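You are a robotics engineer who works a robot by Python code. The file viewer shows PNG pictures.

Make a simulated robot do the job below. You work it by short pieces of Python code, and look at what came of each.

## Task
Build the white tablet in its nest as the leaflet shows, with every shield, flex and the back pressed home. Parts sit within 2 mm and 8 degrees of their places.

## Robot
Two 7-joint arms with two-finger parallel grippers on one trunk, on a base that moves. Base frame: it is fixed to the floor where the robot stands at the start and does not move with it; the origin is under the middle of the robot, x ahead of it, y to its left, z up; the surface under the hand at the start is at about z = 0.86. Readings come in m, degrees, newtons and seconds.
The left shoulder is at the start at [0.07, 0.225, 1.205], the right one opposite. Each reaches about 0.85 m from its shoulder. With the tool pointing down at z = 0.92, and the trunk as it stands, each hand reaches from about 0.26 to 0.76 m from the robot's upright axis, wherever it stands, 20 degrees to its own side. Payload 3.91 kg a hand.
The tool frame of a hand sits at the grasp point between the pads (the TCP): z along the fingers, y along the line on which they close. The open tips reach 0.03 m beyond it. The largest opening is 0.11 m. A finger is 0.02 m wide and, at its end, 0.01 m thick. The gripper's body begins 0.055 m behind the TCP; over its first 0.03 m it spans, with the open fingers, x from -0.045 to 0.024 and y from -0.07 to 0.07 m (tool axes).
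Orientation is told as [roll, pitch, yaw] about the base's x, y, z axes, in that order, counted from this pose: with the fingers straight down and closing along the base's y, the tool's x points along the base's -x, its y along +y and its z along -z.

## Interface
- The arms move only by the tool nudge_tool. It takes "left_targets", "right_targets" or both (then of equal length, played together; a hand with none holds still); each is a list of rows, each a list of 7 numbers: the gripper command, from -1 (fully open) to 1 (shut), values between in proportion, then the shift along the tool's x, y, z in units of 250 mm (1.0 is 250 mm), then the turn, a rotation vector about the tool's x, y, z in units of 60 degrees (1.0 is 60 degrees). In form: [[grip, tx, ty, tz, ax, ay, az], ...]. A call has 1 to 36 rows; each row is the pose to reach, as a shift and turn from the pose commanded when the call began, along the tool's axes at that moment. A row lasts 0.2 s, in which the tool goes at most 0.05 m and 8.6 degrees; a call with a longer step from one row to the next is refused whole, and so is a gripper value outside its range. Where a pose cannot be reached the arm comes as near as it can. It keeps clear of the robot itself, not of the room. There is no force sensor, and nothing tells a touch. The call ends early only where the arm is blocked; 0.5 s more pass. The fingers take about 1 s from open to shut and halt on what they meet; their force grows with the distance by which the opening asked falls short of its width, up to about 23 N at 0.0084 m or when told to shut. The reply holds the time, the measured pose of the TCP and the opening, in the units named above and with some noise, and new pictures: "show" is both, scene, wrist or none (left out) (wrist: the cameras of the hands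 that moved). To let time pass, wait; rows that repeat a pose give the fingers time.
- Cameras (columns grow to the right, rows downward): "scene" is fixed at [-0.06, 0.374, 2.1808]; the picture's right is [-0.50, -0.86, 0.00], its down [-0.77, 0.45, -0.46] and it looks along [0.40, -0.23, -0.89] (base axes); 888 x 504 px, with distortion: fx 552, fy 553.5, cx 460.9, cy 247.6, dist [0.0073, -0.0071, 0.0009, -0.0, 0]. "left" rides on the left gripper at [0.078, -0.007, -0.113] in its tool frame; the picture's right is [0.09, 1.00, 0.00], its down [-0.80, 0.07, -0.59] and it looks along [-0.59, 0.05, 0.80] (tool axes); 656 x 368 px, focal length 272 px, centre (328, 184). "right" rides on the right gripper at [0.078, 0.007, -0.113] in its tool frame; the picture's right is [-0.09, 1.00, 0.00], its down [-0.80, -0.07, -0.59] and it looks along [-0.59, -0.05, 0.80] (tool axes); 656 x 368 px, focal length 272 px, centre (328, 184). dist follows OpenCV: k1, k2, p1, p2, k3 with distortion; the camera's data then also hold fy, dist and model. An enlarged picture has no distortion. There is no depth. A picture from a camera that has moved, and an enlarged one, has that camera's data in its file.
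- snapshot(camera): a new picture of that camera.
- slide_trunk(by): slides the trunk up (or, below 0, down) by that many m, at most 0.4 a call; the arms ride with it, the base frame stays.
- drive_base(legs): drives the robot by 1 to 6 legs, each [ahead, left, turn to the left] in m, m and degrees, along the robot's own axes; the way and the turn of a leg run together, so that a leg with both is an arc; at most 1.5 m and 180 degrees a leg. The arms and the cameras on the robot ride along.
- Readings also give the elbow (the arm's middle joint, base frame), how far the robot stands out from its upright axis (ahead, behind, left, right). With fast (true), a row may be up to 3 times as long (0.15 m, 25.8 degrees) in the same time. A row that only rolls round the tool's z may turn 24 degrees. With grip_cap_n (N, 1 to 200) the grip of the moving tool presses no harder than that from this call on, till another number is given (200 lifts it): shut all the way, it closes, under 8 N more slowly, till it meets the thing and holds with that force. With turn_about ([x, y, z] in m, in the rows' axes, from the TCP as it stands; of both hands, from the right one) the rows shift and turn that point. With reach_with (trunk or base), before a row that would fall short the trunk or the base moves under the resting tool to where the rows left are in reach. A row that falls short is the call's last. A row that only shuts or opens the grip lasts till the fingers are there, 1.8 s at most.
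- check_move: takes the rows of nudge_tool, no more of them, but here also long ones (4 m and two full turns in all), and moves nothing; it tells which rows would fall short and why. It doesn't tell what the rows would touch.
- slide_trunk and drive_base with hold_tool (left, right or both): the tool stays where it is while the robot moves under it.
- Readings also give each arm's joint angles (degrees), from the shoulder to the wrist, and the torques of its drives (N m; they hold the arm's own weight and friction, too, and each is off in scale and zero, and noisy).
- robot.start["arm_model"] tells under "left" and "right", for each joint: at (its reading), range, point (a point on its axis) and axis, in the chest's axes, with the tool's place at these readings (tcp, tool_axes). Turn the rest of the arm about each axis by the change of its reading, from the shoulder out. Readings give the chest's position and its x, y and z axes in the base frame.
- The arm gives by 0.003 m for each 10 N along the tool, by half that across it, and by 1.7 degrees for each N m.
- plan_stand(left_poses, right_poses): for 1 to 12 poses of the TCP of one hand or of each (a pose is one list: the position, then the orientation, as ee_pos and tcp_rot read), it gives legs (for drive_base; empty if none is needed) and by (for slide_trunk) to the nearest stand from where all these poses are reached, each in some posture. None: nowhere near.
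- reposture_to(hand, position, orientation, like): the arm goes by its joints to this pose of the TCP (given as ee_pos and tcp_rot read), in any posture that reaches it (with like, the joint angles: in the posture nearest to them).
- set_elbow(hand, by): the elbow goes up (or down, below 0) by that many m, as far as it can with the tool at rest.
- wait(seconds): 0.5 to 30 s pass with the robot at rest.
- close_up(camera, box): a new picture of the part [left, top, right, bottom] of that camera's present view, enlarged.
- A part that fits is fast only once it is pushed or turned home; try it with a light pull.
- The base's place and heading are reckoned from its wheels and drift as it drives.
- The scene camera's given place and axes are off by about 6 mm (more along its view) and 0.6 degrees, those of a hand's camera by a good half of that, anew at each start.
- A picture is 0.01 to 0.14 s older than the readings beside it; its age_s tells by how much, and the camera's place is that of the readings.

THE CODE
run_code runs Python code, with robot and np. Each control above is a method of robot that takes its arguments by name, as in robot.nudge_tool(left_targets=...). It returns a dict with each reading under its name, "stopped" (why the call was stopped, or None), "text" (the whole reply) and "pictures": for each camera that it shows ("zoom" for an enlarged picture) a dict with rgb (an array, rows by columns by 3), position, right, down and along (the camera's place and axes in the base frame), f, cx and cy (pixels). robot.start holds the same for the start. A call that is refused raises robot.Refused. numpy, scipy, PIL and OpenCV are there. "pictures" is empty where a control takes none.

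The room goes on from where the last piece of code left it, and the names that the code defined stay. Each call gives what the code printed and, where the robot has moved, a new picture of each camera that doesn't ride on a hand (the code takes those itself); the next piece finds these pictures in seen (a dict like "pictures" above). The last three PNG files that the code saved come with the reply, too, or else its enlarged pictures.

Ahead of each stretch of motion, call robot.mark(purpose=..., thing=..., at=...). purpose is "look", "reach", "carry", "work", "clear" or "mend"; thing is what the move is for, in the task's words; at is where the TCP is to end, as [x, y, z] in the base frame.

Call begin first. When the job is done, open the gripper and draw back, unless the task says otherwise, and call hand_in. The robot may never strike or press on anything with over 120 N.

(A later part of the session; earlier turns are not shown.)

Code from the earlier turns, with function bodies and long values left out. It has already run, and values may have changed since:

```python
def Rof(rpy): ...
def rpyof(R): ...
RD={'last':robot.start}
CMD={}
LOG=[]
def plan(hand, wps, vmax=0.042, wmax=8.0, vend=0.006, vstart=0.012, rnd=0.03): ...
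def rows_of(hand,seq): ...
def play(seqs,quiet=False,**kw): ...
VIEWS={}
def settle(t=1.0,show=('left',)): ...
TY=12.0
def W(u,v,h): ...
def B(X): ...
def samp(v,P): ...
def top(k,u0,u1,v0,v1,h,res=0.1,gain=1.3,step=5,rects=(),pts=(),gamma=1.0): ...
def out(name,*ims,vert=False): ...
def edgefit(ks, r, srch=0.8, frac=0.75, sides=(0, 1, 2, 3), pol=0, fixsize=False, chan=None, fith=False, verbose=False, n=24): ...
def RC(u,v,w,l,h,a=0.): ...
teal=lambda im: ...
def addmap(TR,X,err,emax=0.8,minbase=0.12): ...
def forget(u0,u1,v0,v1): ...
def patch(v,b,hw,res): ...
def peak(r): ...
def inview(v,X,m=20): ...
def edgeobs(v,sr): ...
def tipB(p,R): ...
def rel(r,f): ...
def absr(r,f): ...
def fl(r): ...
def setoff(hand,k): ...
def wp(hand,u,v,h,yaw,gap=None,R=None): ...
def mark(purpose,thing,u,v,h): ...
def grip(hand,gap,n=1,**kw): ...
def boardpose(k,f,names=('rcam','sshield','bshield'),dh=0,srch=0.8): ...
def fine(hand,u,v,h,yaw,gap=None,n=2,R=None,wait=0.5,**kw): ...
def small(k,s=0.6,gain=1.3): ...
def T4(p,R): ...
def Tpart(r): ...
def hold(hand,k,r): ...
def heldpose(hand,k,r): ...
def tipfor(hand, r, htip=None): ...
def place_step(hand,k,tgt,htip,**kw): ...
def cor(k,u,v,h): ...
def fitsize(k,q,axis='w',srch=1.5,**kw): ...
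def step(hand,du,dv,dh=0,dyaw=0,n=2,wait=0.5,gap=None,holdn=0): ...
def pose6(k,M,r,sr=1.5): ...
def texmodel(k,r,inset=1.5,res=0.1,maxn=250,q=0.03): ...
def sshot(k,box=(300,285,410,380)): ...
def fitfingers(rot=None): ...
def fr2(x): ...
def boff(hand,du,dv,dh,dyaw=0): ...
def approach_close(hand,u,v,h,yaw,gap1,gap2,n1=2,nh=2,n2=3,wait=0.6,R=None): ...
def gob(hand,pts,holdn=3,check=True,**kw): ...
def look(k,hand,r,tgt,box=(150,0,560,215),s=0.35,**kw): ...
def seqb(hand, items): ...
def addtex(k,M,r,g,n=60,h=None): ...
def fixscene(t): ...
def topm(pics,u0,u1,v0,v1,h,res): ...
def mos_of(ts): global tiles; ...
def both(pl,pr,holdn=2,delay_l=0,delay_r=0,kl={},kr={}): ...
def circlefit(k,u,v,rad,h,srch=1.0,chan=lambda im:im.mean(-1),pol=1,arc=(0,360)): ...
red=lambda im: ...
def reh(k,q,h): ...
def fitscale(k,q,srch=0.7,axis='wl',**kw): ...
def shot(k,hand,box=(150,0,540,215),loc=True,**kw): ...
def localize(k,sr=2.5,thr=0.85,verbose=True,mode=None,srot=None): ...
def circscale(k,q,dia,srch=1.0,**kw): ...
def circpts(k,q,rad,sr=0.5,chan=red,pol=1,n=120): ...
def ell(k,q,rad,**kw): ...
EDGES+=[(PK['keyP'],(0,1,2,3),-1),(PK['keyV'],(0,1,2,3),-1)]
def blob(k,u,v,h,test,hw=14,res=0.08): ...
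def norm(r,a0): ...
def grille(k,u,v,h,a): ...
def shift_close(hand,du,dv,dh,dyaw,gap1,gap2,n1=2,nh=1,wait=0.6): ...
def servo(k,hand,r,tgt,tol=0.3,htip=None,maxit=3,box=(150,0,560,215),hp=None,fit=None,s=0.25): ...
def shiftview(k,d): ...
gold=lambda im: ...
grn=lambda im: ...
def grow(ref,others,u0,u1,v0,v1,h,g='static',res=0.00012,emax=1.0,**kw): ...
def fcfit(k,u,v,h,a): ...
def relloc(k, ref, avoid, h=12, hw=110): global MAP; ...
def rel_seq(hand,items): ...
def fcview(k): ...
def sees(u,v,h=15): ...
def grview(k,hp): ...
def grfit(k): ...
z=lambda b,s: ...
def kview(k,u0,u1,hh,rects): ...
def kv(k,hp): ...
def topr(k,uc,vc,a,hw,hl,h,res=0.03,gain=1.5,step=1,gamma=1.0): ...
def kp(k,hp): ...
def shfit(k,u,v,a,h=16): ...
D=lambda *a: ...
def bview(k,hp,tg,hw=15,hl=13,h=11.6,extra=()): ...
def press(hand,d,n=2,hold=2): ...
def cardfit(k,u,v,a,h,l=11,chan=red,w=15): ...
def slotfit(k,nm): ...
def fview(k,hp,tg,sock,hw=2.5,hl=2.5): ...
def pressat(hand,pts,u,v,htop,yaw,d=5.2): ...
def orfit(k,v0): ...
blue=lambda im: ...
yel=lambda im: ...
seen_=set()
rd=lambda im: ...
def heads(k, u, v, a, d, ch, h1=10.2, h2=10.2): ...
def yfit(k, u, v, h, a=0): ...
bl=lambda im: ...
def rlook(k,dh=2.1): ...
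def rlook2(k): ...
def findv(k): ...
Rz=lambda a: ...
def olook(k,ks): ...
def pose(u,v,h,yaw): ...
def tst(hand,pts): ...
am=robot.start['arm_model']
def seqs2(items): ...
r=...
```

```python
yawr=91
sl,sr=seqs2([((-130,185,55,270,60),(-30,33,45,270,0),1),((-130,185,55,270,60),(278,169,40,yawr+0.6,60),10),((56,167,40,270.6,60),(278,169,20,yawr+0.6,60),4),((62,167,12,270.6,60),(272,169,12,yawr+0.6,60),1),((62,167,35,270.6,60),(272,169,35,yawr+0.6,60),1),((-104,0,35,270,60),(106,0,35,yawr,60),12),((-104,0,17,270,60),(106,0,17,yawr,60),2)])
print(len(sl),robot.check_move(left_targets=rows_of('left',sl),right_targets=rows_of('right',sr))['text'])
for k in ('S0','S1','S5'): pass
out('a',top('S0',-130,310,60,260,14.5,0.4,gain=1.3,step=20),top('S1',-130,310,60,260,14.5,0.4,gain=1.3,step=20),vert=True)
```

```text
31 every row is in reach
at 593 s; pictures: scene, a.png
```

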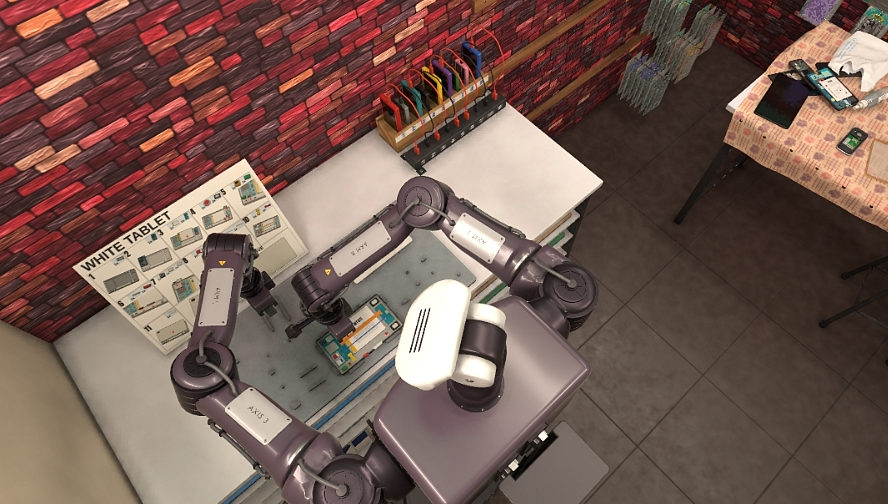

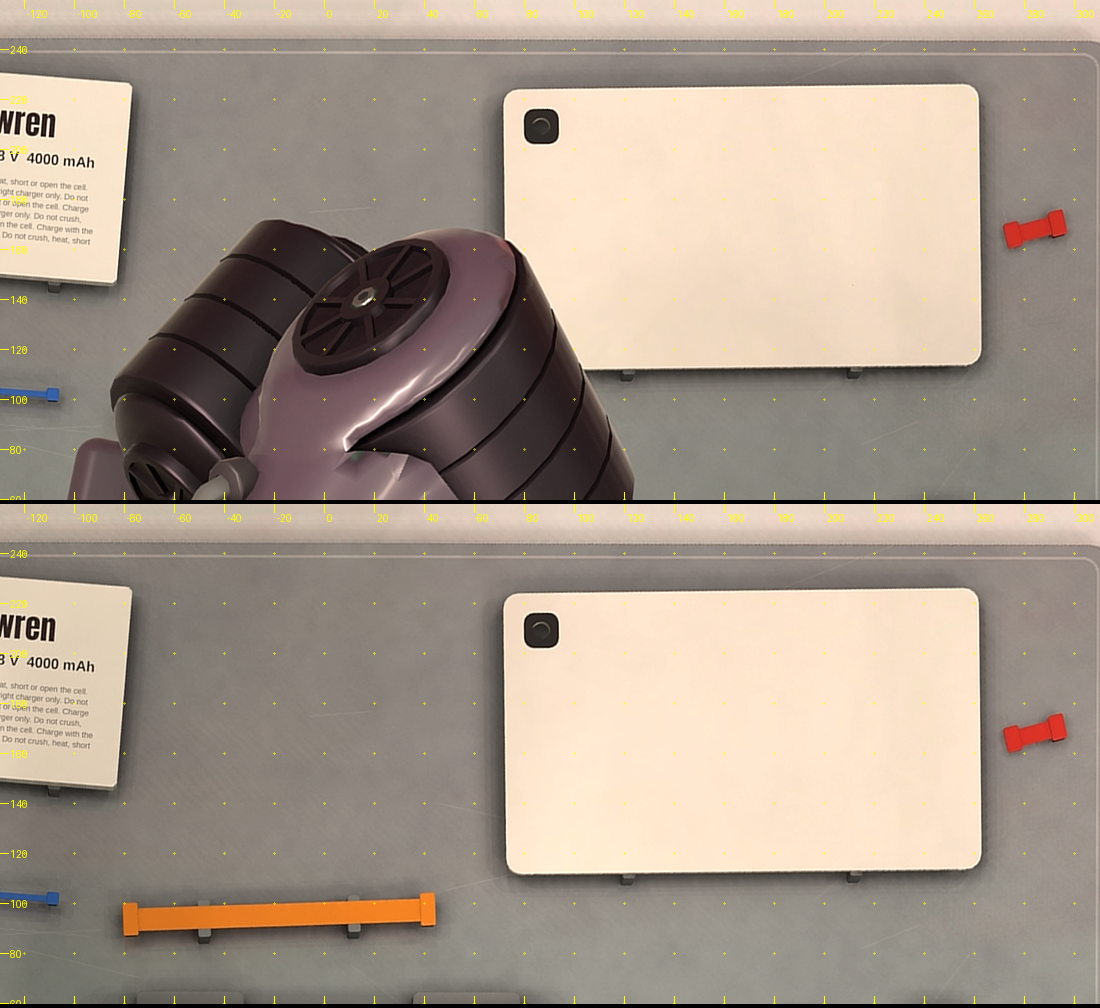

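```python
boff('left',-0.8,0.6,0.3);boff('right',-0.8,0,0)
mark('reach','back cover',56,167.3,13)
tr=tipB(CMD['right']['p'],CMD['right']['R'])
pr=[(tr[0]-0.8,tr[1],48,270,0),(150,90,55,182,30),(279,169.6,42,90.6,60),(278.2,169.6,14,90.6,60)]
pl=[(52,167.3,45,270.6,60),(55.7,167.3,14,270.6,60)]
nl=len(plan('left',[wp('left',*p) for p in pl],vend=0.004,rnd=0.02));nr=len(plan('right',[wp('right',*p) for p in pr],vend=0.004,vstart=0.006,rnd=0.02));print(nl,nr)
r=both(pl,pr,delay_l=nr-nl,kl=dict(vend=0.004,rnd=0.02),kr=dict(vend=0.004,vstart=0.006,rnd=0.02))
shot('L108','left',mode='static',box=(150,0,540,215));shot('R95','right',mode='static',box=(130,0,520,215))
sshot('S43',(315,293,402,375))
out('a',small('L108',0.35,1.3),small('R95',0.35,1.0))
out('b',top('S43',-105,108,-66,66,14.5,0.13,gain=1.3,step=10))
```

```text
8 28
t=601.4 left p=[0.6335, 0.3363, 0.9021] rot=[-0.1, -0.1, -77.2] gap=0.0600 q=[81, -16, -117, 25, -71, 18, 47] err(mm)=[2.7, -4.1, -1.6] (deg)=[-0.12, 0.08, 0.2]
t=601.4 right p=[0.6786, 0.1233, 0.9043] rot=[-0.2, -0.1, 102.6] gap=0.0590 q=[84, 30, -106, 60, -71, 4, 31] err(mm)=[-1.3, -0.1, 0.3] (deg)=[0.14, -0.17, -0.0]
L108 static pts 0/0 edges 0/0 med -1.00 e [0. 0. 0. 0. 0. 0.] sd [1. 1. 1.] {}
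   tip [ 60.65 168.27  12.98] yaw -89.21 tilt [-0.03 -0.13] | vis-cmd [ 4.08  1.59 -0.72] read-cmd [ 4.56  1.79 -1.6 ] gap 60.0
R95 static pts 0/0 edges 0/0 med -1.00 e [0. 0. 0. 0. 0. 0.] sd [1. 1. 1.] {}
   tip [277.75 170.4   13.86] yaw 90.61 tilt [-0.14 -0.18] | vis-cmd [-1.15  0.73 -0.14] read-cmd [-0.21 -1.28  0.3 ] gap 59.0
at 601 s; pictures: scene, a.png, b.png
```

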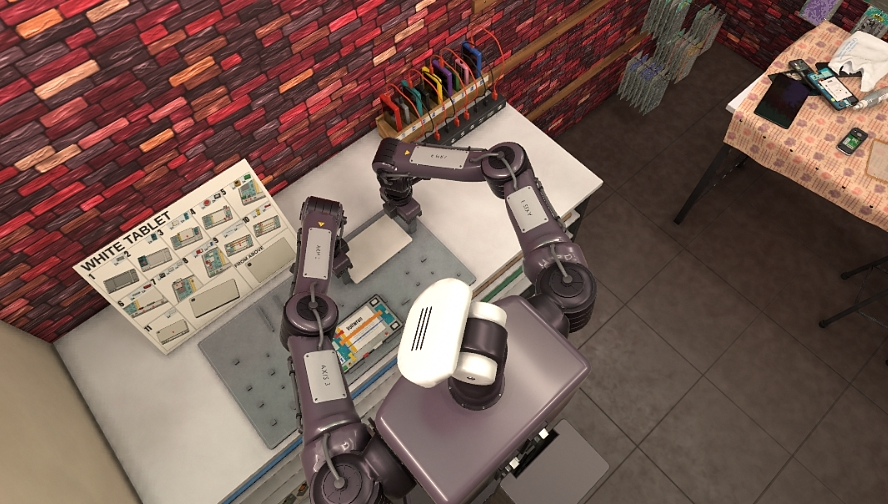

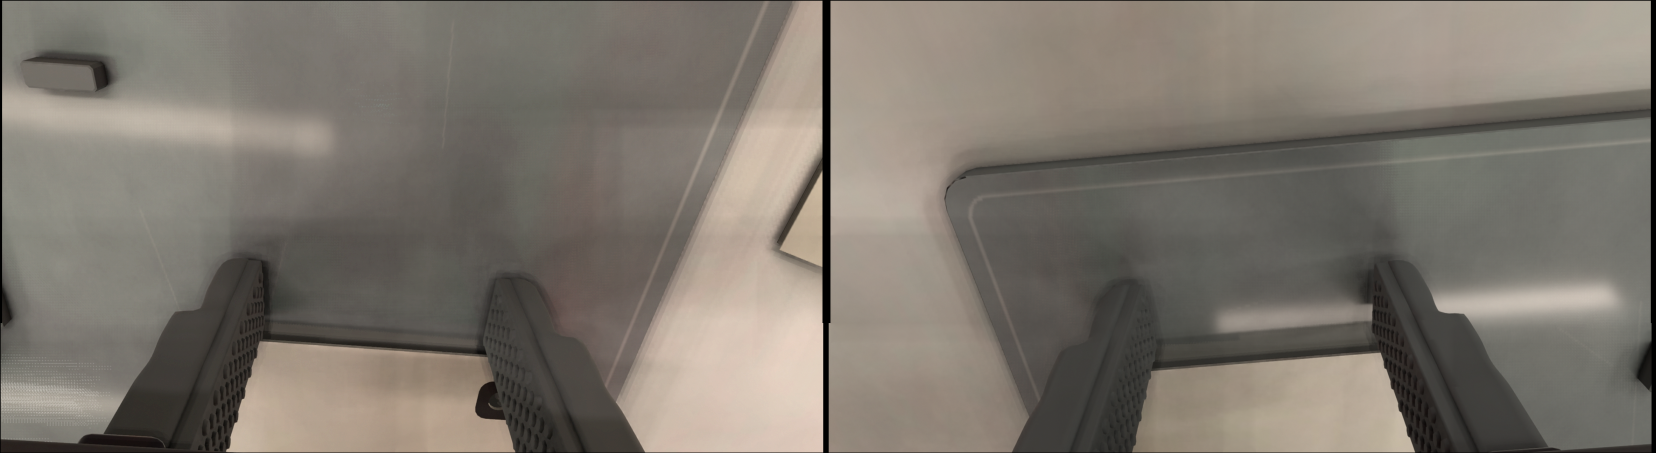

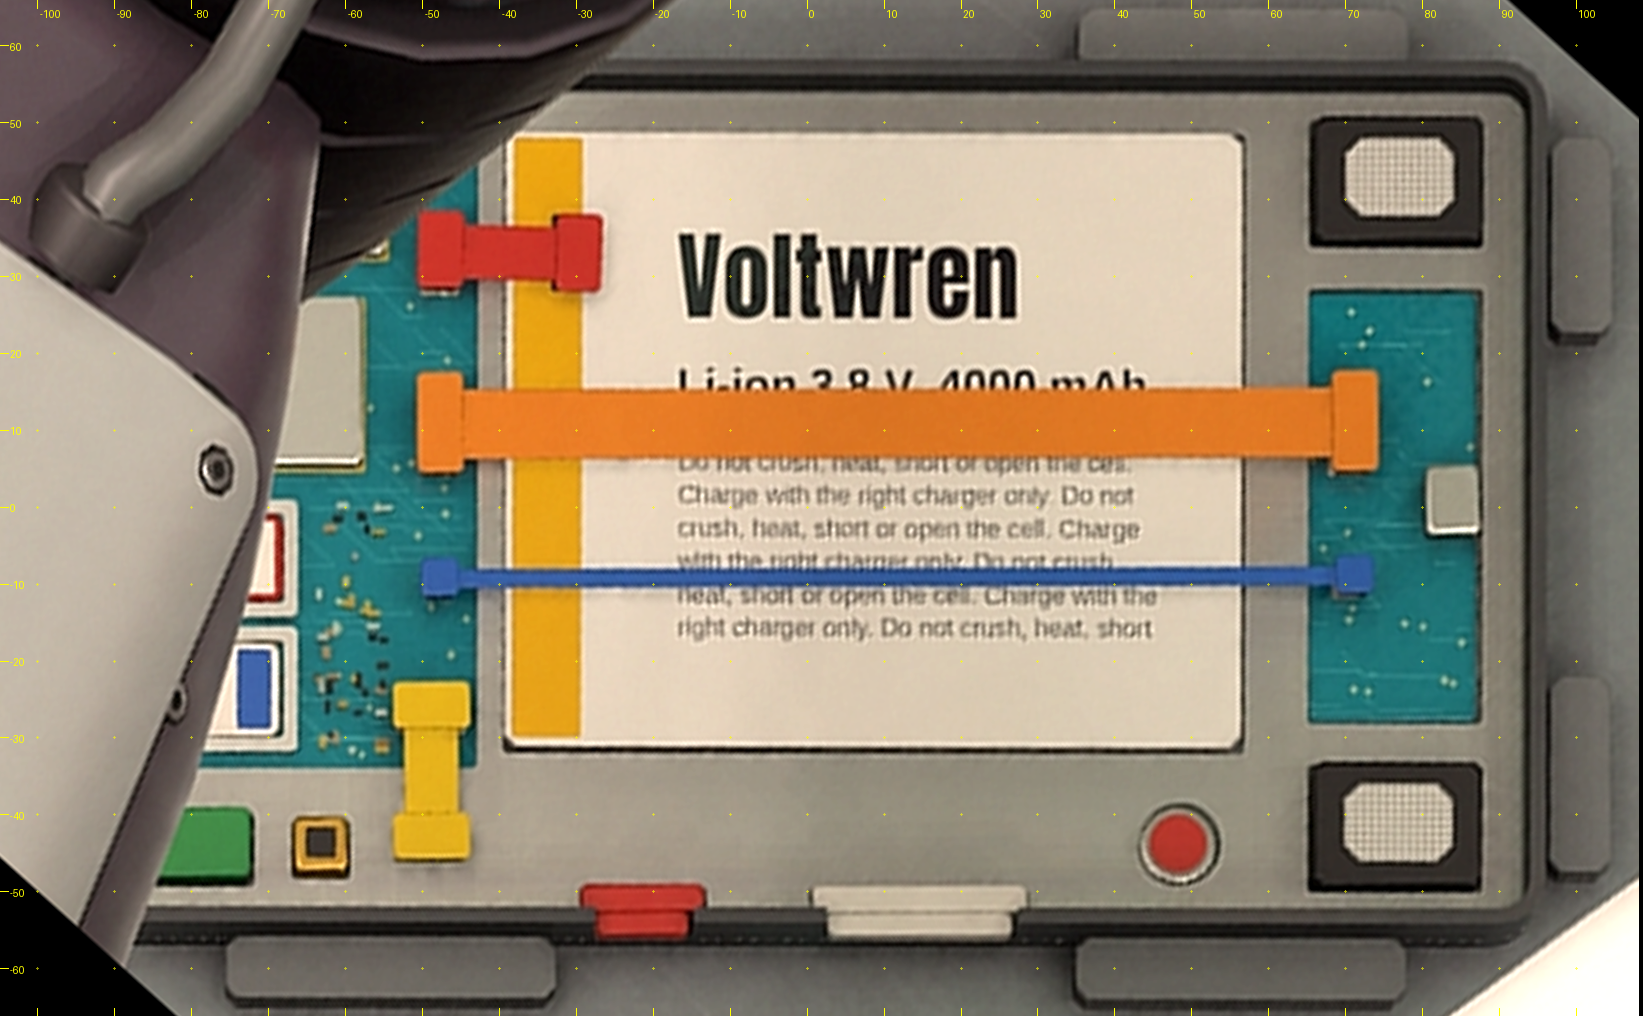

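```python
settle(0.5,('left','right'))
shot('L109','left',loc=False);shot('R96','right',loc=False,box=(130,0,520,215))
def cedge(k,h):
    t=tipB(*VIEWS[k]['tcp']);s=1 if k[0]=='L' else -1
    v=VIEWS[k];us=np.arange(2,30,0.05);im=samp(v,W((t[0]+s*us)[None],np.full_like(us,t[1])[None],h)).astype(float)[0].mean(1)
    g=np.convolve(im,np.r_[np.ones(6),-np.ones(6)],'same')[8:-8];j=g.argmax()+8;d=us[j]
    f=edgefit(k,RC(t[0]+s*(d+95),t[1],190,50,h,0.5),srch=0.8,sides=(3 if s>0 else 1,),pol=1,fixsize=True,frac=0.8)
    a=np.radians(f['a']);e=np.array([f['u'],f['v']])-s*95*np.array([np.cos(a),np.sin(a)]);dd=s*((e-t[:2])@[np.cos(a),np.sin(a)])
    print(k,'tip',t.round(2),'yaw %.2f'%(rpyof(VIEWS[k]['tcp'][1])[2]-TY),'edge dist from tip centre %.2f angle %.2f'%(dd,f['a']),f['q']);return dd
cedge('L109',15.8);cedge('R96',15.8)
for h in ('left','right'): print(h,'cmd',tipB(CMD[h]['p'],CMD[h]['R']).round(2))
out('a',top('L109',55,85,130,205,15.8,0.1,gain=1.4),top('R96',250,285,130,205,15.8,0.1,gain=1.2))
```

```text
t=601.9 left p=[0.6335, 0.3362, 0.9021] rot=[-0.1, -0.1, -77.2] gap=0.0600 q=[81, -16, -117, 25, -71, 18, 47] err(mm)=[2.7, -4.2, -1.6] (deg)=[-0.12, 0.08, 0.2]
t=601.9 right p=[0.6784, 0.1232, 0.9042] rot=[-0.2, -0.1, 102.6] gap=0.0590 q=[84, 30, -106, 60, -71, 4, 31] err(mm)=[-1.5, -0.2, 0.2] (deg)=[0.14, -0.17, -0.0]
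L109 tip [ 60.74 168.24  13.07] yaw -89.21 edge dist from tip centre 13.21 angle 0.64 0.00/[0, 0, 0, 24]
R96 tip [277.82 170.24  13.77] yaw 90.62 edge dist from tip centre 16.28 angle 0.56 0.00/[0, 24, 0, 0]
left cmd [ 56.5 166.7  13.7]
right cmd [279.  169.6  14. ]
at 602 s; pictures: scene, a.png
```

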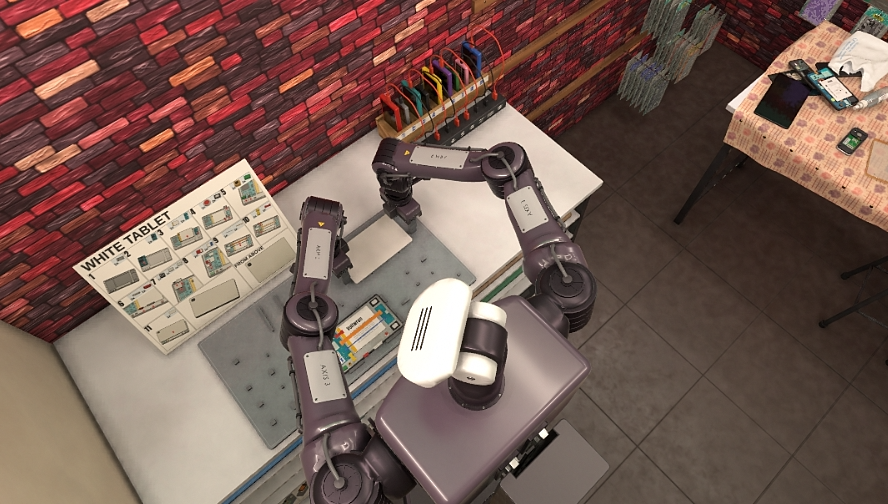

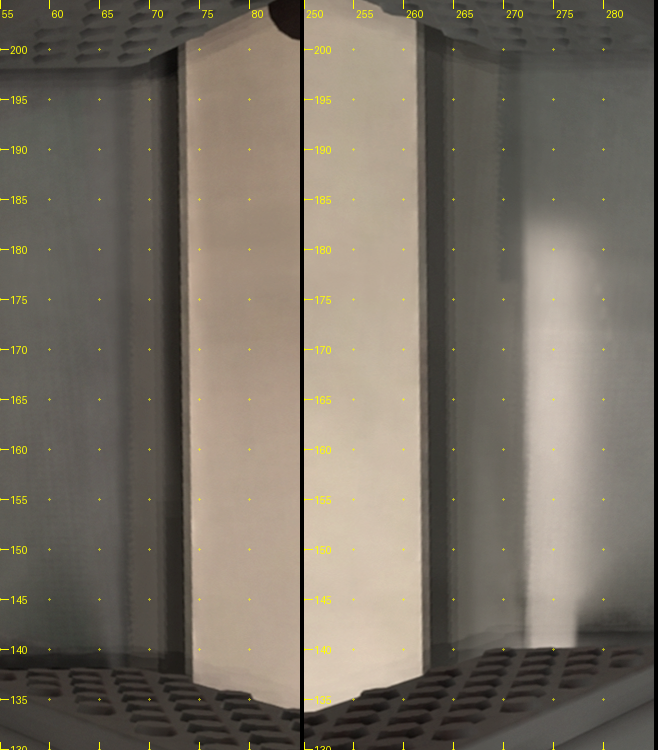

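```python
mark('reach','back cover',62,167.5,12.4)
sl=rel_seq('left',[(1.0,-0.5,-0.6,None),(2.8,-0.6,-0.6,None),(4.8,-0.6,-0.6,None),(6.6,-0.6,-0.6,None)])
sr=rel_seq('right',[(-3.0,-0.5,-1.4,None),(-5.8,-0.8,-1.4,None),(-7.8,-0.8,-1.4,None),(-9.6,-0.8,-1.4,None)])
play({'left':sl,'right':sr},quiet=True);r=settle(0.6,('left','right'));print(r['left_joint torques'],r['right_joint torques'])
def clook(kl,kr,h):
    shot(kl,'left',loc=False);shot(kr,'right',loc=False,box=(130,0,520,215))
    for k,hand in ((kl,'left'),(kr,'right')):
        t=tipB(*VIEWS[k]['tcp']);d=cedge(k,t[2]+h);print('   cmd',tipB(CMD[hand]['p'],CMD[hand]['R']).round(2),' cover top above tips ~%.2f'%(h+(d-10)/0.645))
    out('a',small(kl,0.3,1.3),small(kr,0.3,1.0))
clook('L110','R97',3.3)
```

```text
t=604.0 left p=[0.6357, 0.3337, 0.9045] rot=[-0.1, 0.4, -77.3] gap=0.0603 q=[82, -18, -124, 25, -69, 24, 50] err(mm)=[4.1, -0.1, 1.4] (deg)=[0.37, 0.19, 0.1]
t=604.0 right p=[0.6775, 0.1291, 0.9022] rot=[-0.1, 0.6, 102.5] gap=0.0589 q=[83, 29, -105, 60, -71, 3, 32] err(mm)=[0.4, -3.5, -0.4] (deg)=[-0.56, -0.23, -0.1]
[28.69, -3.28, 4.4, -4.63, 1.33, 1.0, 0.23] [18.96, -3.65, 8.32, 1.47, 0.73, 1.27, 0.04]
L110 tip [ 61.32 168.27  13.82] yaw -89.41 edge dist from tip centre 10.41 angle 0.59 0.00/[0, 0, 0, 24]
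   cmd [ 63.1 166.1  13.1]  cover top above tips ~3.93
R97 tip [273.43 169.84  12.55] yaw 90.41 edge dist from tip centre 9.99 angle 0.42 0.00/[0, 24, 0, 0]
   cmd [269.4 168.8  12.6]  cover top above tips ~3.29
at 610 s; pictures: scene, a.png
```

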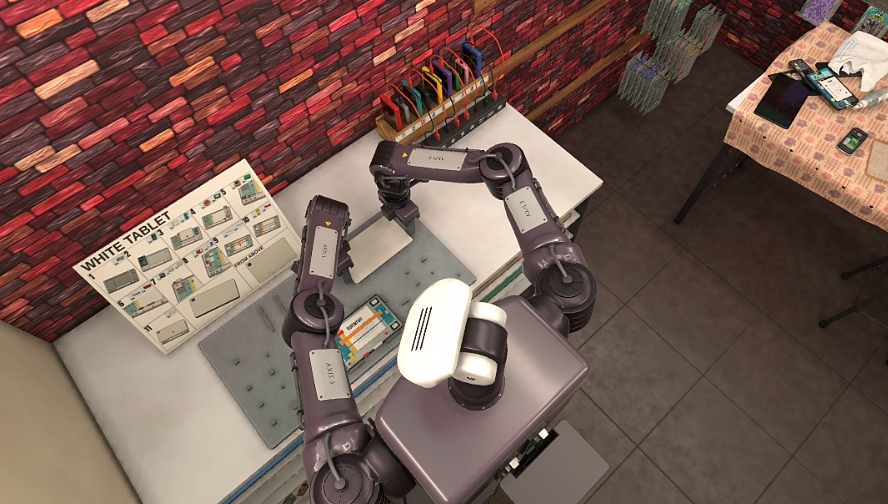

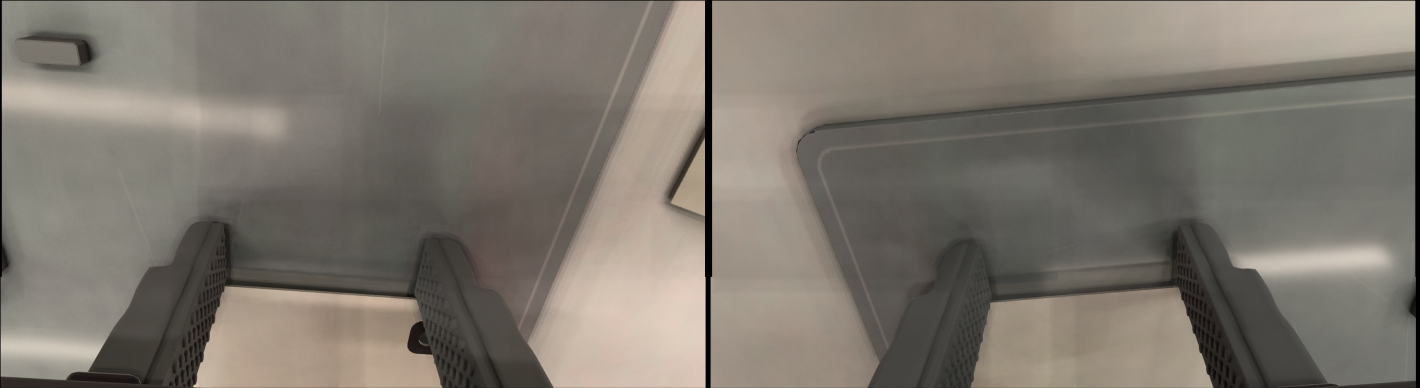

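```python
mark('carry','back cover',62,167.5,30)
zs=[(1.0,0),(2.0,0),(2.0,1.5),(2.0,4.5),(2.0,9),(2.0,14),(2.0,18)]
sl=rel_seq('left',[(a,0,b,None) for a,b in zs]);sr=rel_seq('right',[(-a,0,b,None) for a,b in zs])
play({'left':sl,'right':sr},quiet=True);r=settle(0.5,('left','right'));print(r['left_joint torques'],r['right_joint torques'])
clook('L111','R98',3.5)
```

```text
t=611.9 left p=[0.6348, 0.3348, 0.9218] rot=[-0.1, 1.0, -77.3] gap=0.0603 q=[85, -16, -121, 28, -71, 22, 51] err(mm)=[2.8, 2.9, 0.7] (deg)=[0.95, 0.32, 0.1]
t=611.9 right p=[0.6777, 0.1298, 0.9205] rot=[-0.1, 0.8, 102.6] gap=0.0589 q=[85, 29, -105, 61, -73, 3, 33] err(mm)=[1.0, -4.7, -0.1] (deg)=[-0.76, -0.27, 0.0]
[28.25, -4.42, 6.65, -2.39, 2.04, 1.85, 0.12] [19.89, -5.78, 10.09, 2.24, 1.64, 1.86, 0.18]
L111 tip [ 63.98 167.35  31.91] yaw -89.33 edge dist from tip centre 9.46 angle 0.77 0.00/[0, 0, 0, 24]
   cmd [ 65.1 166.1  31.1]  cover top above tips ~2.66
R98 tip [273.   168.55  31.83] yaw 90.55 edge dist from tip centre 9.09 angle 0.60 0.00/[0, 24, 0, 0]
   cmd [267.4 168.8  30.6]  cover top above tips ~2.09
at 612 s; pictures: scene, a.png
```

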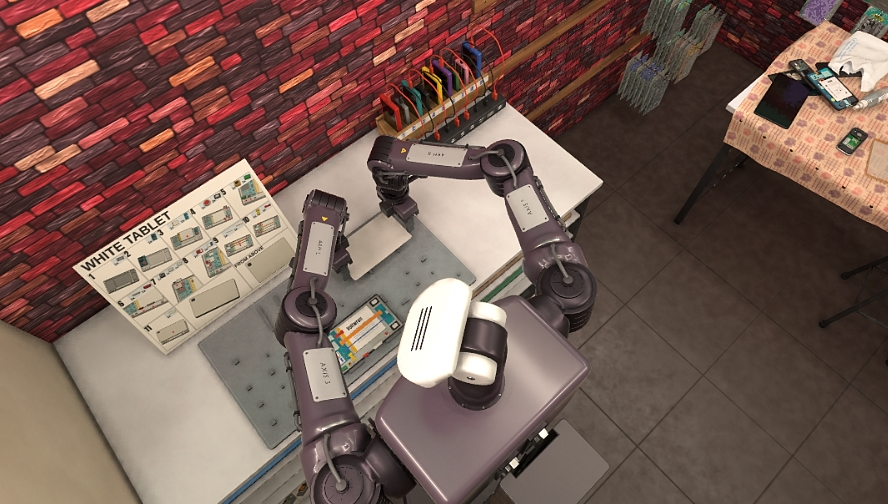

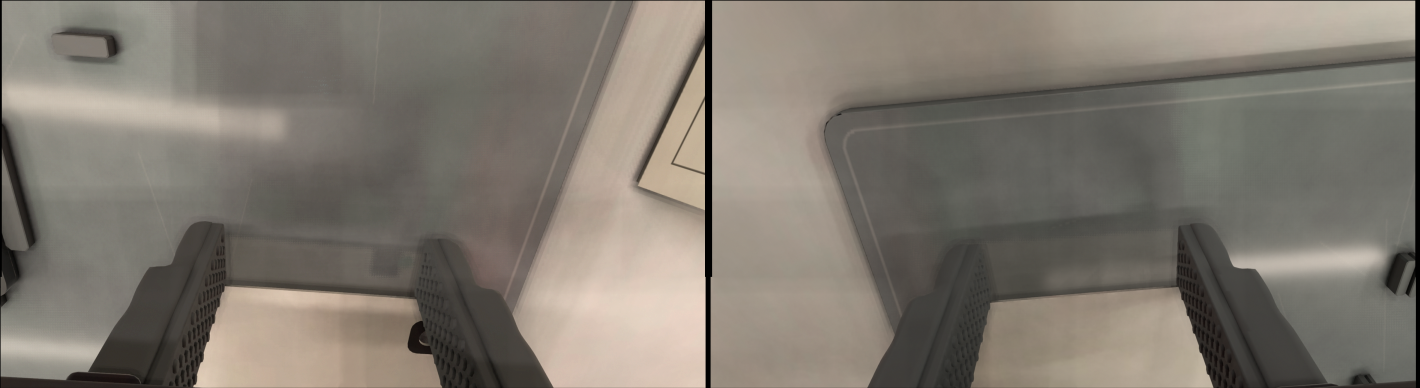

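```python
mark('carry','back cover',-103.6,0.5,23)
def rigid(dlist):
    # dlist: (du,dv,dh,dyaw,extra squeeze per hand) about the middle of the two commanded TCPs
    cl,cr=CMD['left'],CMD['right'];m=(cl['p']+cr['p'])/2;e=cr['p']-cl['p'];e[2]=0;e/=np.linalg.norm(e);sl=[];sr=[]
    for du,dv,dh,da,sq in dlist:
        R=Rz(da);sl.append((m+D(du,dv,dh)+R@(cl['p']-m+e*sq/1000),R@cl['R'],cl['g']));sr.append((m+D(du,dv,dh)+R@(cr['p']-m-e*sq/1000),R@cr['R'],cr['g']))
    return {'left':sl,'right':sr}
N=18;dl=[]
for i in range(1,N+1):
    t=i/N;s=0.5-0.5*np.cos(np.pi*t);dl.append((-165.0*s,-166.8*s,3*np.sin(np.pi*t)-7.5*max(0,(t-0.6)/0.4)**2,-0.5*s,0.3*s))
sq=rigid(dl+[dl[-1]])
t_=robot.check_move(left_targets=rows_of('left',sq['left']),right_targets=rows_of('right',sq['right']))['text'];print(t_)
assert 'every row' in t_
play(sq,quiet=True);r=settle(0.5,('left','right'));print(r['left_joint torques'],r['right_joint torques'])
shot('L112','left',loc=False);shot('R99','right',loc=False,box=(130,0,520,215));sshot('S44',(315,293,402,375))
out('a',small('L112',0.35,1.3),small('R99',0.35,1.0))
out('b',top('S44',-115,118,-70,70,16.9,0.17,gain=1.3,step=10))
```

```text
every row is in reach
t=616.3 left p=[0.4339, 0.4629, 0.9134] rot=[-0.1, 0.7, -77.6] gap=0.0602 q=[89, 35, -112, 105, -69, -7, 69] err(mm)=[-1.6, 4.4, -0.2] (deg)=[0.66, 0.25, 0.3]
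t=616.3 right p=[0.4773, 0.2589, 0.9127] rot=[0.3, 1.0, 102.4] gap=0.0591 q=[85, 24, -106, 99, -74, -8, 75] err(mm)=[-1.0, -2.5, -0.4] (deg)=[-1.04, 0.08, 0.3]
[21.07, -2.32, 10.73, 3.26, 2.51, 1.38, -0.03] [16.47, -3.91, 11.47, 1.84, 2.92, 0.34, 0.14]
at 616 s; pictures: scene, a.png, b.png
```

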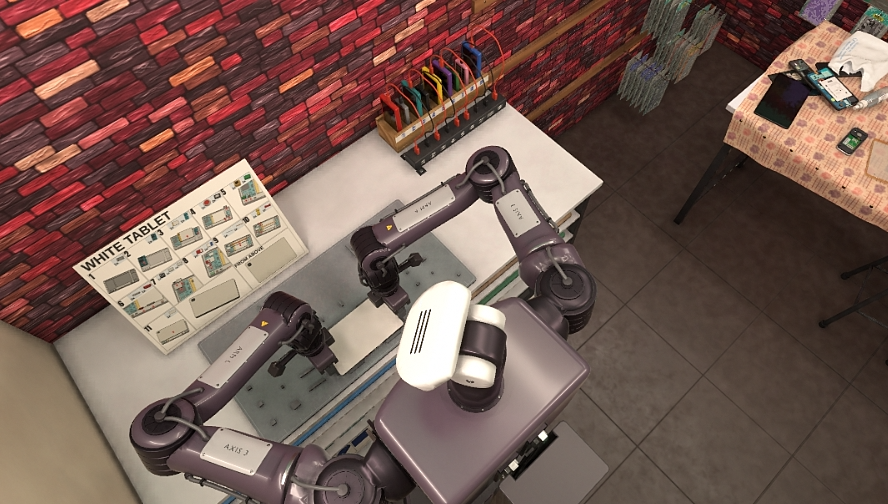

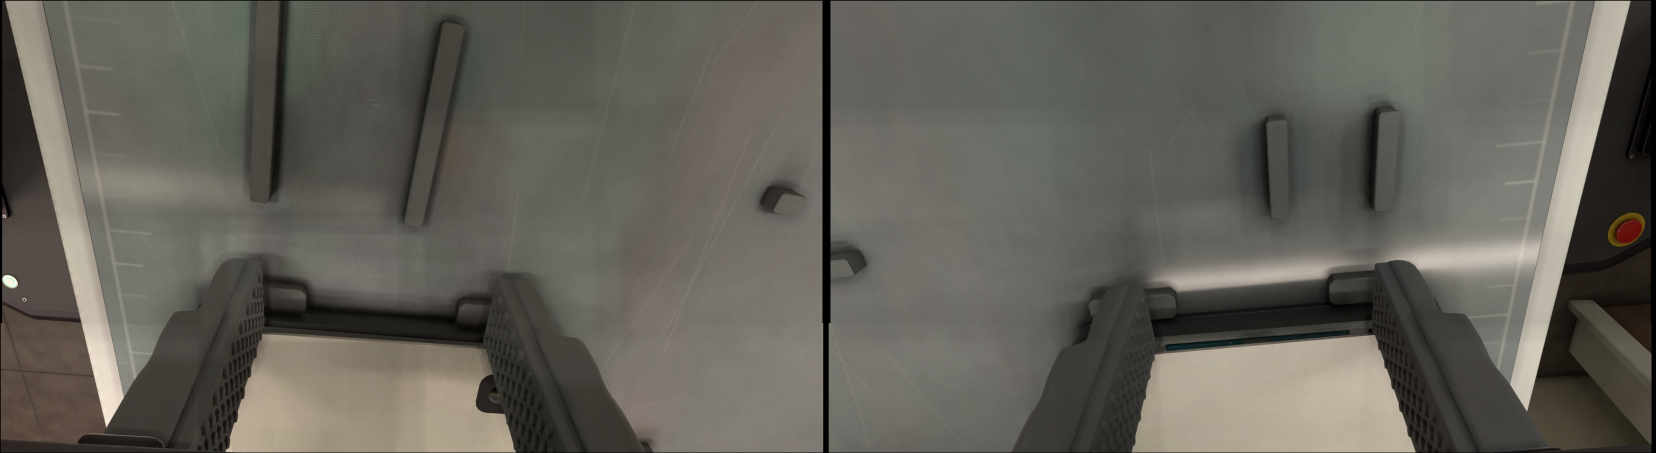

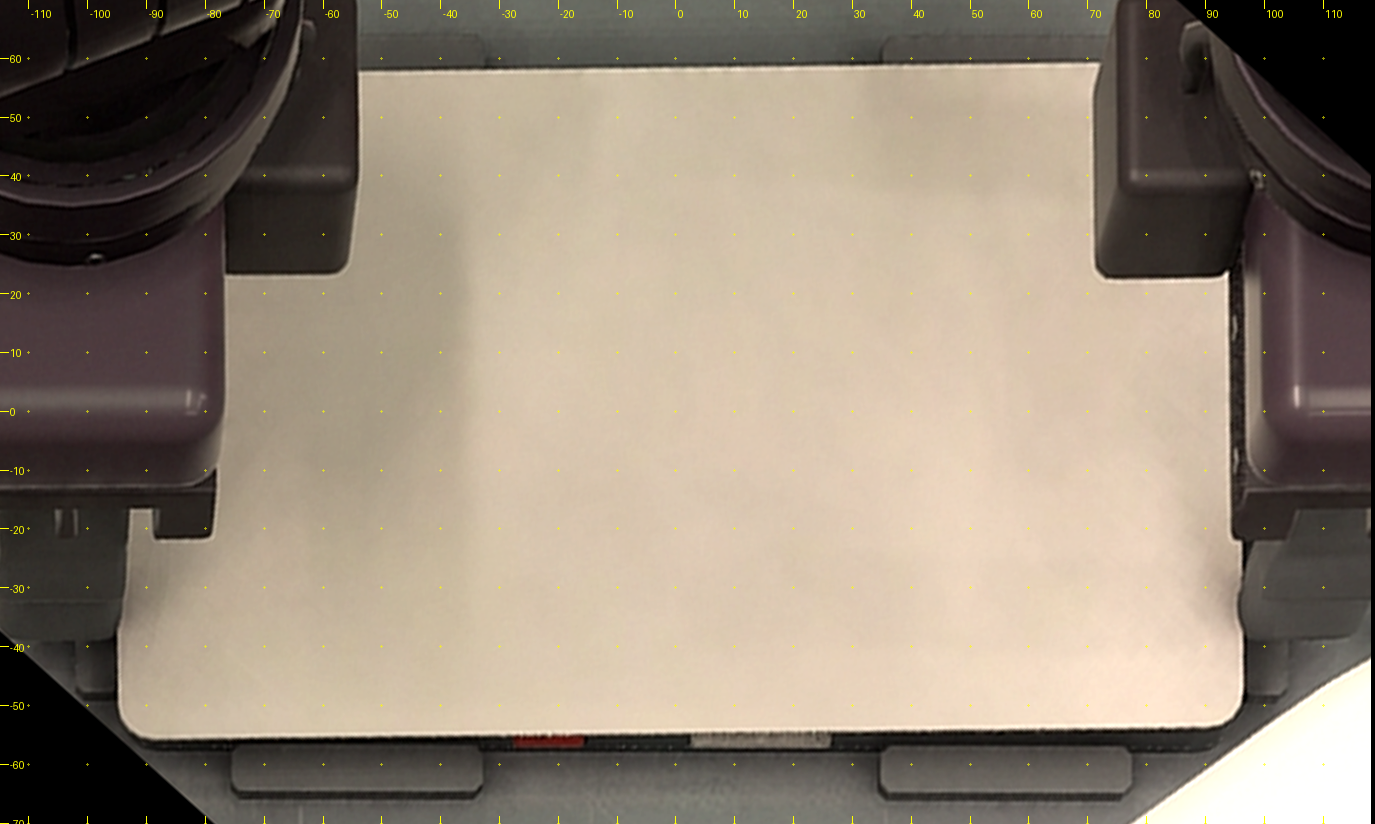

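```python
print([e for e in EDGES][:3] if isinstance(EDGES,list) else type(EDGES))
out('a',top('S43',70,108,-68,-40,16.9,0.05,gain=1.6,step=2),top('S43',70,108,40,68,16.9,0.05,gain=1.6,step=2))
def frm(k,sides):
    # frame pose from pockets that are fixed to it
    return edgefit(k,RC(76.6,-41.8,22,16,15.1,0),srch=1.5,pol=-1,sides=sides)
for hh in (26.8,):
    print(edgefit('S44',RC(0,-1.8,190,112,hh,0.4),srch=2.0,sides=(0,2),pol=1,frac=0.55))
    print(edgefit('S44',RC(0,-48,190,8,hh,0.4),srch=2.0,sides=(1,3),pol=1,frac=0.8))
for k in ('S43','S44','S15'):
    print(k,edgefit(k,RC(56,-60,42,8,13,0),srch=1.5,sides=(0,1,3),pol=1,fixsize=True))
out('b',top('L112',-104,-84,-25,25,16.9,0.06,gain=2.2,step=2),top('R99',84,108,-25,25,16.9,0.06,gain=2.0,step=2))
for k in ('L112','R99'): print(k,tipB(*VIEWS[k]['tcp']).round(2),B(VIEWS[k]['position']).round(1))
```

```text
[({'u': -64.48, 'v': 9.68, 'w': 44.54, 'l': 84.63, 'a': -0.16, 'h': 12.15, 'q': '0.03/[66, 72, 72, 72]'}, (0, 1, 2, 3), -1), ({'u': 77.3, 'v': 1.3, 'w': 22.6, 'l': 56.6, 'a': -0.14, 'h': 12.15}, (0, 1, 2, 3), -1)]
{'u': 0.0, 'v': -1.96, 'w': 190.0, 'l': 112.29, 'a': 0.66, 'h': 26.8, 'q': '0.02/[24, 0, 24, 0]'}
{'u': -0.07, 'v': -48.0, 'w': 189.87, 'l': 8.0, 'a': 0.39, 'h': 26.8, 'q': '0.01/[0, 24, 0, 24]'}
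S43 {'u': 56.92, 'v': -59.41, 'w': 42.0, 'l': 8.0, 'a': -0.12, 'h': 13.0, 'q': '0.02/[24, 19, 0, 2]'}
S44 {'u': 56.15, 'v': -59.42, 'w': 42.0, 'l': 8.0, 'a': -0.1, 'h': 13.0, 'q': '0.02/[24, 0, 0, 22]'}
S15 {'u': 56.94, 'v': -59.51, 'w': 42.0, 'l': 8.0, 'a': -0.13, 'h': 13.0, 'q': '0.01/[24, 20, 0, 1]'}
L112 [-104.55   -0.32   22.67] [-175.8   -7.4  161.7]
R99 [105.14  -0.57  24.03] [177.   -1.6 163.5]
at 616 s; pictures: a.png, b.png
```

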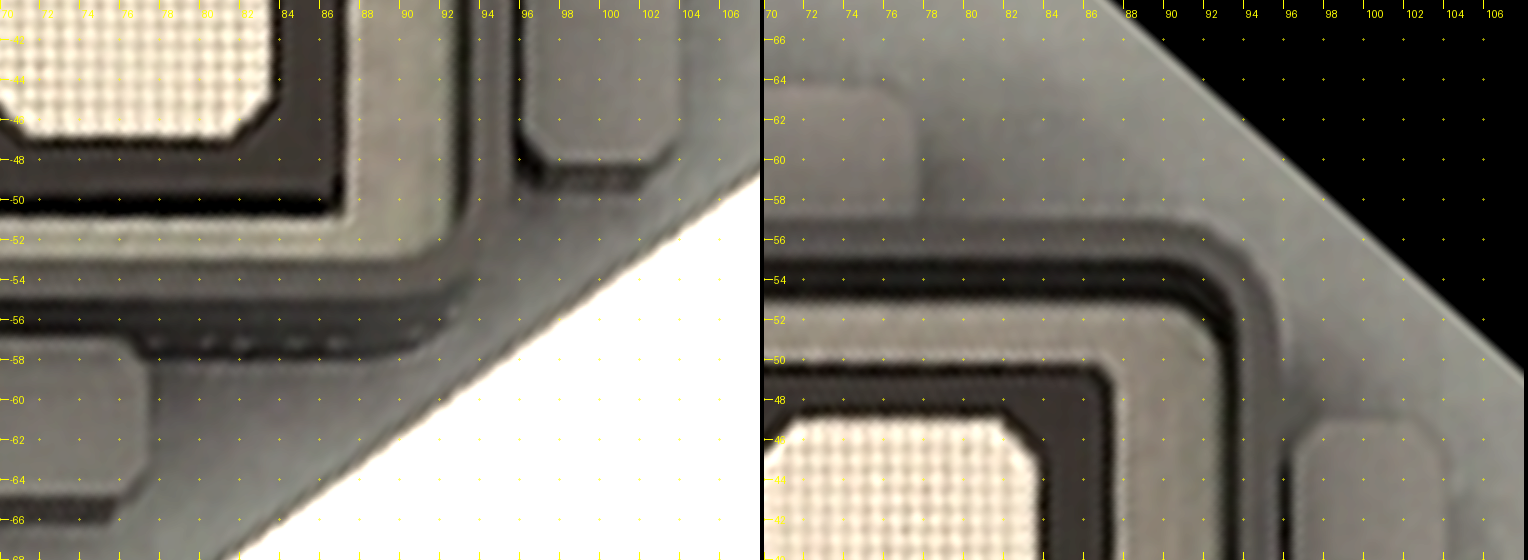

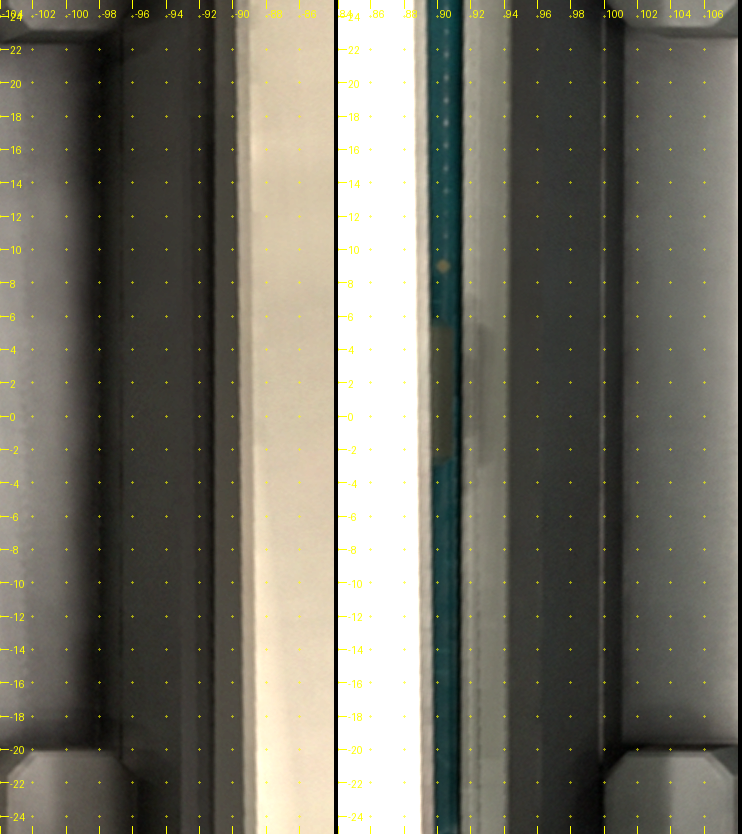

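```python
fa=edgefit('S43',RC(5,1,150,108,16.9,0),srch=1.0,sides=(0,),pol=1,fixsize=True,frac=1.0,n=40);print(fa)
mark('carry','back cover',-103.5,2,18.5)
da=-(0.66-fa['a'])
play(rigid([(0.6,1.4,-1.5,da/2,0),(1.1,2.7,-3.3,da,0),(1.1,2.7,-4.6,da,0)]),quiet=True);r=settle(0.5,('left','right'))
def cov(kl,kr,ks):
    shot(kl,'left',loc=False,box=(240,120,440,215));shot(kr,'right',loc=False,box=(240,120,440,215));sshot(ks,(315,293,402,375))
    out('b',top(kl,-104,-84,-15,15,16.9,0.06,gain=2.2,step=2),top(kr,84,108,-15,15,16.9,0.06,gain=2.0,step=2),top(ks,-115,118,-70,70,16.9,0.28,gain=1.3,step=10))
    tl,tr=tipB(*VIEWS[kl]['tcp']),tipB(*VIEWS[kr]['tcp']);hh=(tl[2]+tr[2])/2+3.4;print(tl.round(2),tr.round(2),hh)
    print(edgefit(ks,RC(0.7,0.8,190,112,hh,0),srch=2.0,sides=(0,2),pol=1,frac=0.55))
    print(edgefit(ks,RC(0.7,-45,190,6,hh,0),srch=2.0,sides=(1,3),pol=1,frac=0.8))
cov('L113','R100','S45')
```

```text
{'u': 5.0, 'v': 1.23, 'w': 150.0, 'l': 108.0, 'a': -0.1, 'h': 16.9, 'q': '0.02/[29, 0, 0, 0]'}
t=617.9 left p=[0.4379, 0.4633, 0.9079] rot=[0.0, 1.2, -78.5] gap=0.0602 q=[89, 34, -113, 104, -68, -7, 68] err(mm)=[-1.7, 5.1, -1.1] (deg)=[1.18, 0.24, 0.16]
t=617.9 right p=[0.4783, 0.2595, 0.9101] rot=[0.4, 0.8, 101.7] gap=0.0591 q=[84, 24, -106, 99, -73, -8, 75] err(mm)=[-1.6, -1.1, 1.6] (deg)=[-0.86, 0.23, 0.36]
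[-104.82    3.26   17.37] [104.11   0.84  18.06] 21.115624954624142
{'u': 0.7, 'v': 1.17, 'w': 190.0, 'l': 112.38, 'a': 0.05, 'h': 21.12, 'q': '0.02/[24, 0, 24, 0]'}
{'u': -0.29, 'v': -45.0, 'w': 190.07, 'l': 6.0, 'a': -0.12, 'h': 21.12, 'q': '0.02/[0, 24, 0, 24]'}
at 618 s; pictures: scene, b.png
```

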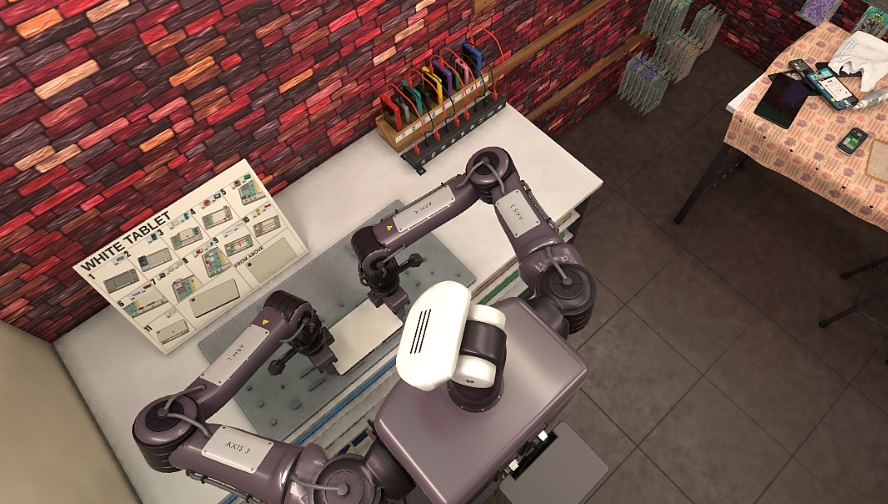

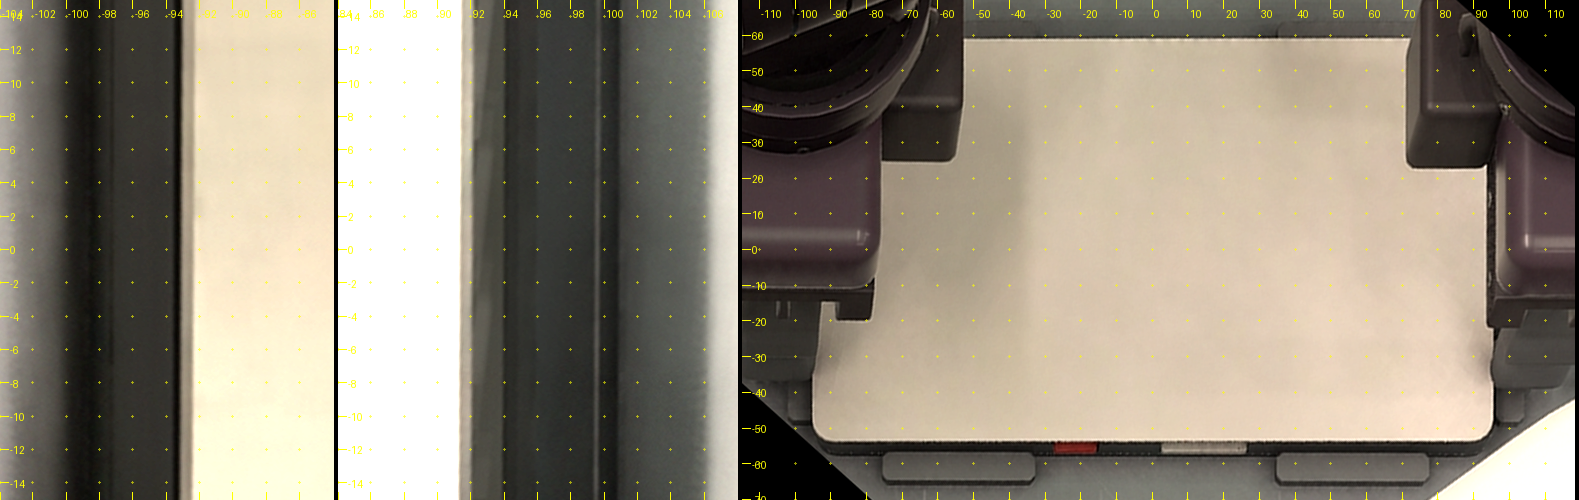

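```python
mark('clear','back cover',-106,2,17.5)
ss=(0.25,0.5,0.7,0.88,1.0)
play({'left':rel_seq('left',[(-5.2*s,-0.15*s,0,None) for s in ss]),'right':rel_seq('right',[(8.0*s,-0.15*s,0,None) for s in ss])},quiet=True);r=settle(0.5,('left','right'))
def cov(kl,kr,ks,hh=18.2):
    shot(kl,'left',loc=False,box=(240,120,440,215));shot(kr,'right',loc=False,box=(240,120,440,215));sshot(ks,(315,293,402,375))
    out('b',top(kl,-104,-84,-15,15,16.9,0.06,gain=2.2,step=2),top(kr,84,108,-15,15,16.9,0.06,gain=2.0,step=2),top(ks,-115,118,-70,70,16.9,0.28,gain=1.3,step=10))
    tl,tr=tipB(*VIEWS[kl]['tcp']),tipB(*VIEWS[kr]['tcp']);print(tl.round(2),tr.round(2),hh)
    print(edgefit(ks,RC(0.7,1.0,190,112,hh,0),srch=2.5,sides=(0,2),pol=1,frac=0.55))
    print(edgefit(ks,RC(0.7,-45,190,6,hh,0),srch=2.5,sides=(1,3),pol=1,frac=0.8))
cov('L114','R101','S46')
```

```text
t=620.7 left p=[0.4386, 0.4635, 0.9084] rot=[0.0, -0.1, -78.5] gap=0.0596 q=[88, 36, -112, 104, -68, -7, 67] err(mm)=[0.2, 0.2, -0.6] (deg)=[-0.1, -0.02, 0.16]
t=620.7 right p=[0.4798, 0.2544, 0.9089] rot=[0.1, -0.2, 101.8] gap=0.0592 q=[84, 26, -106, 99, -72, -9, 74] err(mm)=[-1.6, 1.7, 0.4] (deg)=[0.18, 0.14, 0.46]
[-103.91    4.63   19.18] [109.13   1.77  18.65] 18.2
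{'u': 0.7, 'v': 1.27, 'w': 190.0, 'l': 112.17, 'a': -0.12, 'h': 18.2, 'q': '0.02/[20, 0, 24, 0]'}
{'u': 0.71, 'v': -45.0, 'w': 189.83, 'l': 6.0, 'a': -0.31, 'h': 18.2, 'q': '0.02/[0, 24, 0, 24]'}
at 622 s; pictures: scene, b.png
```

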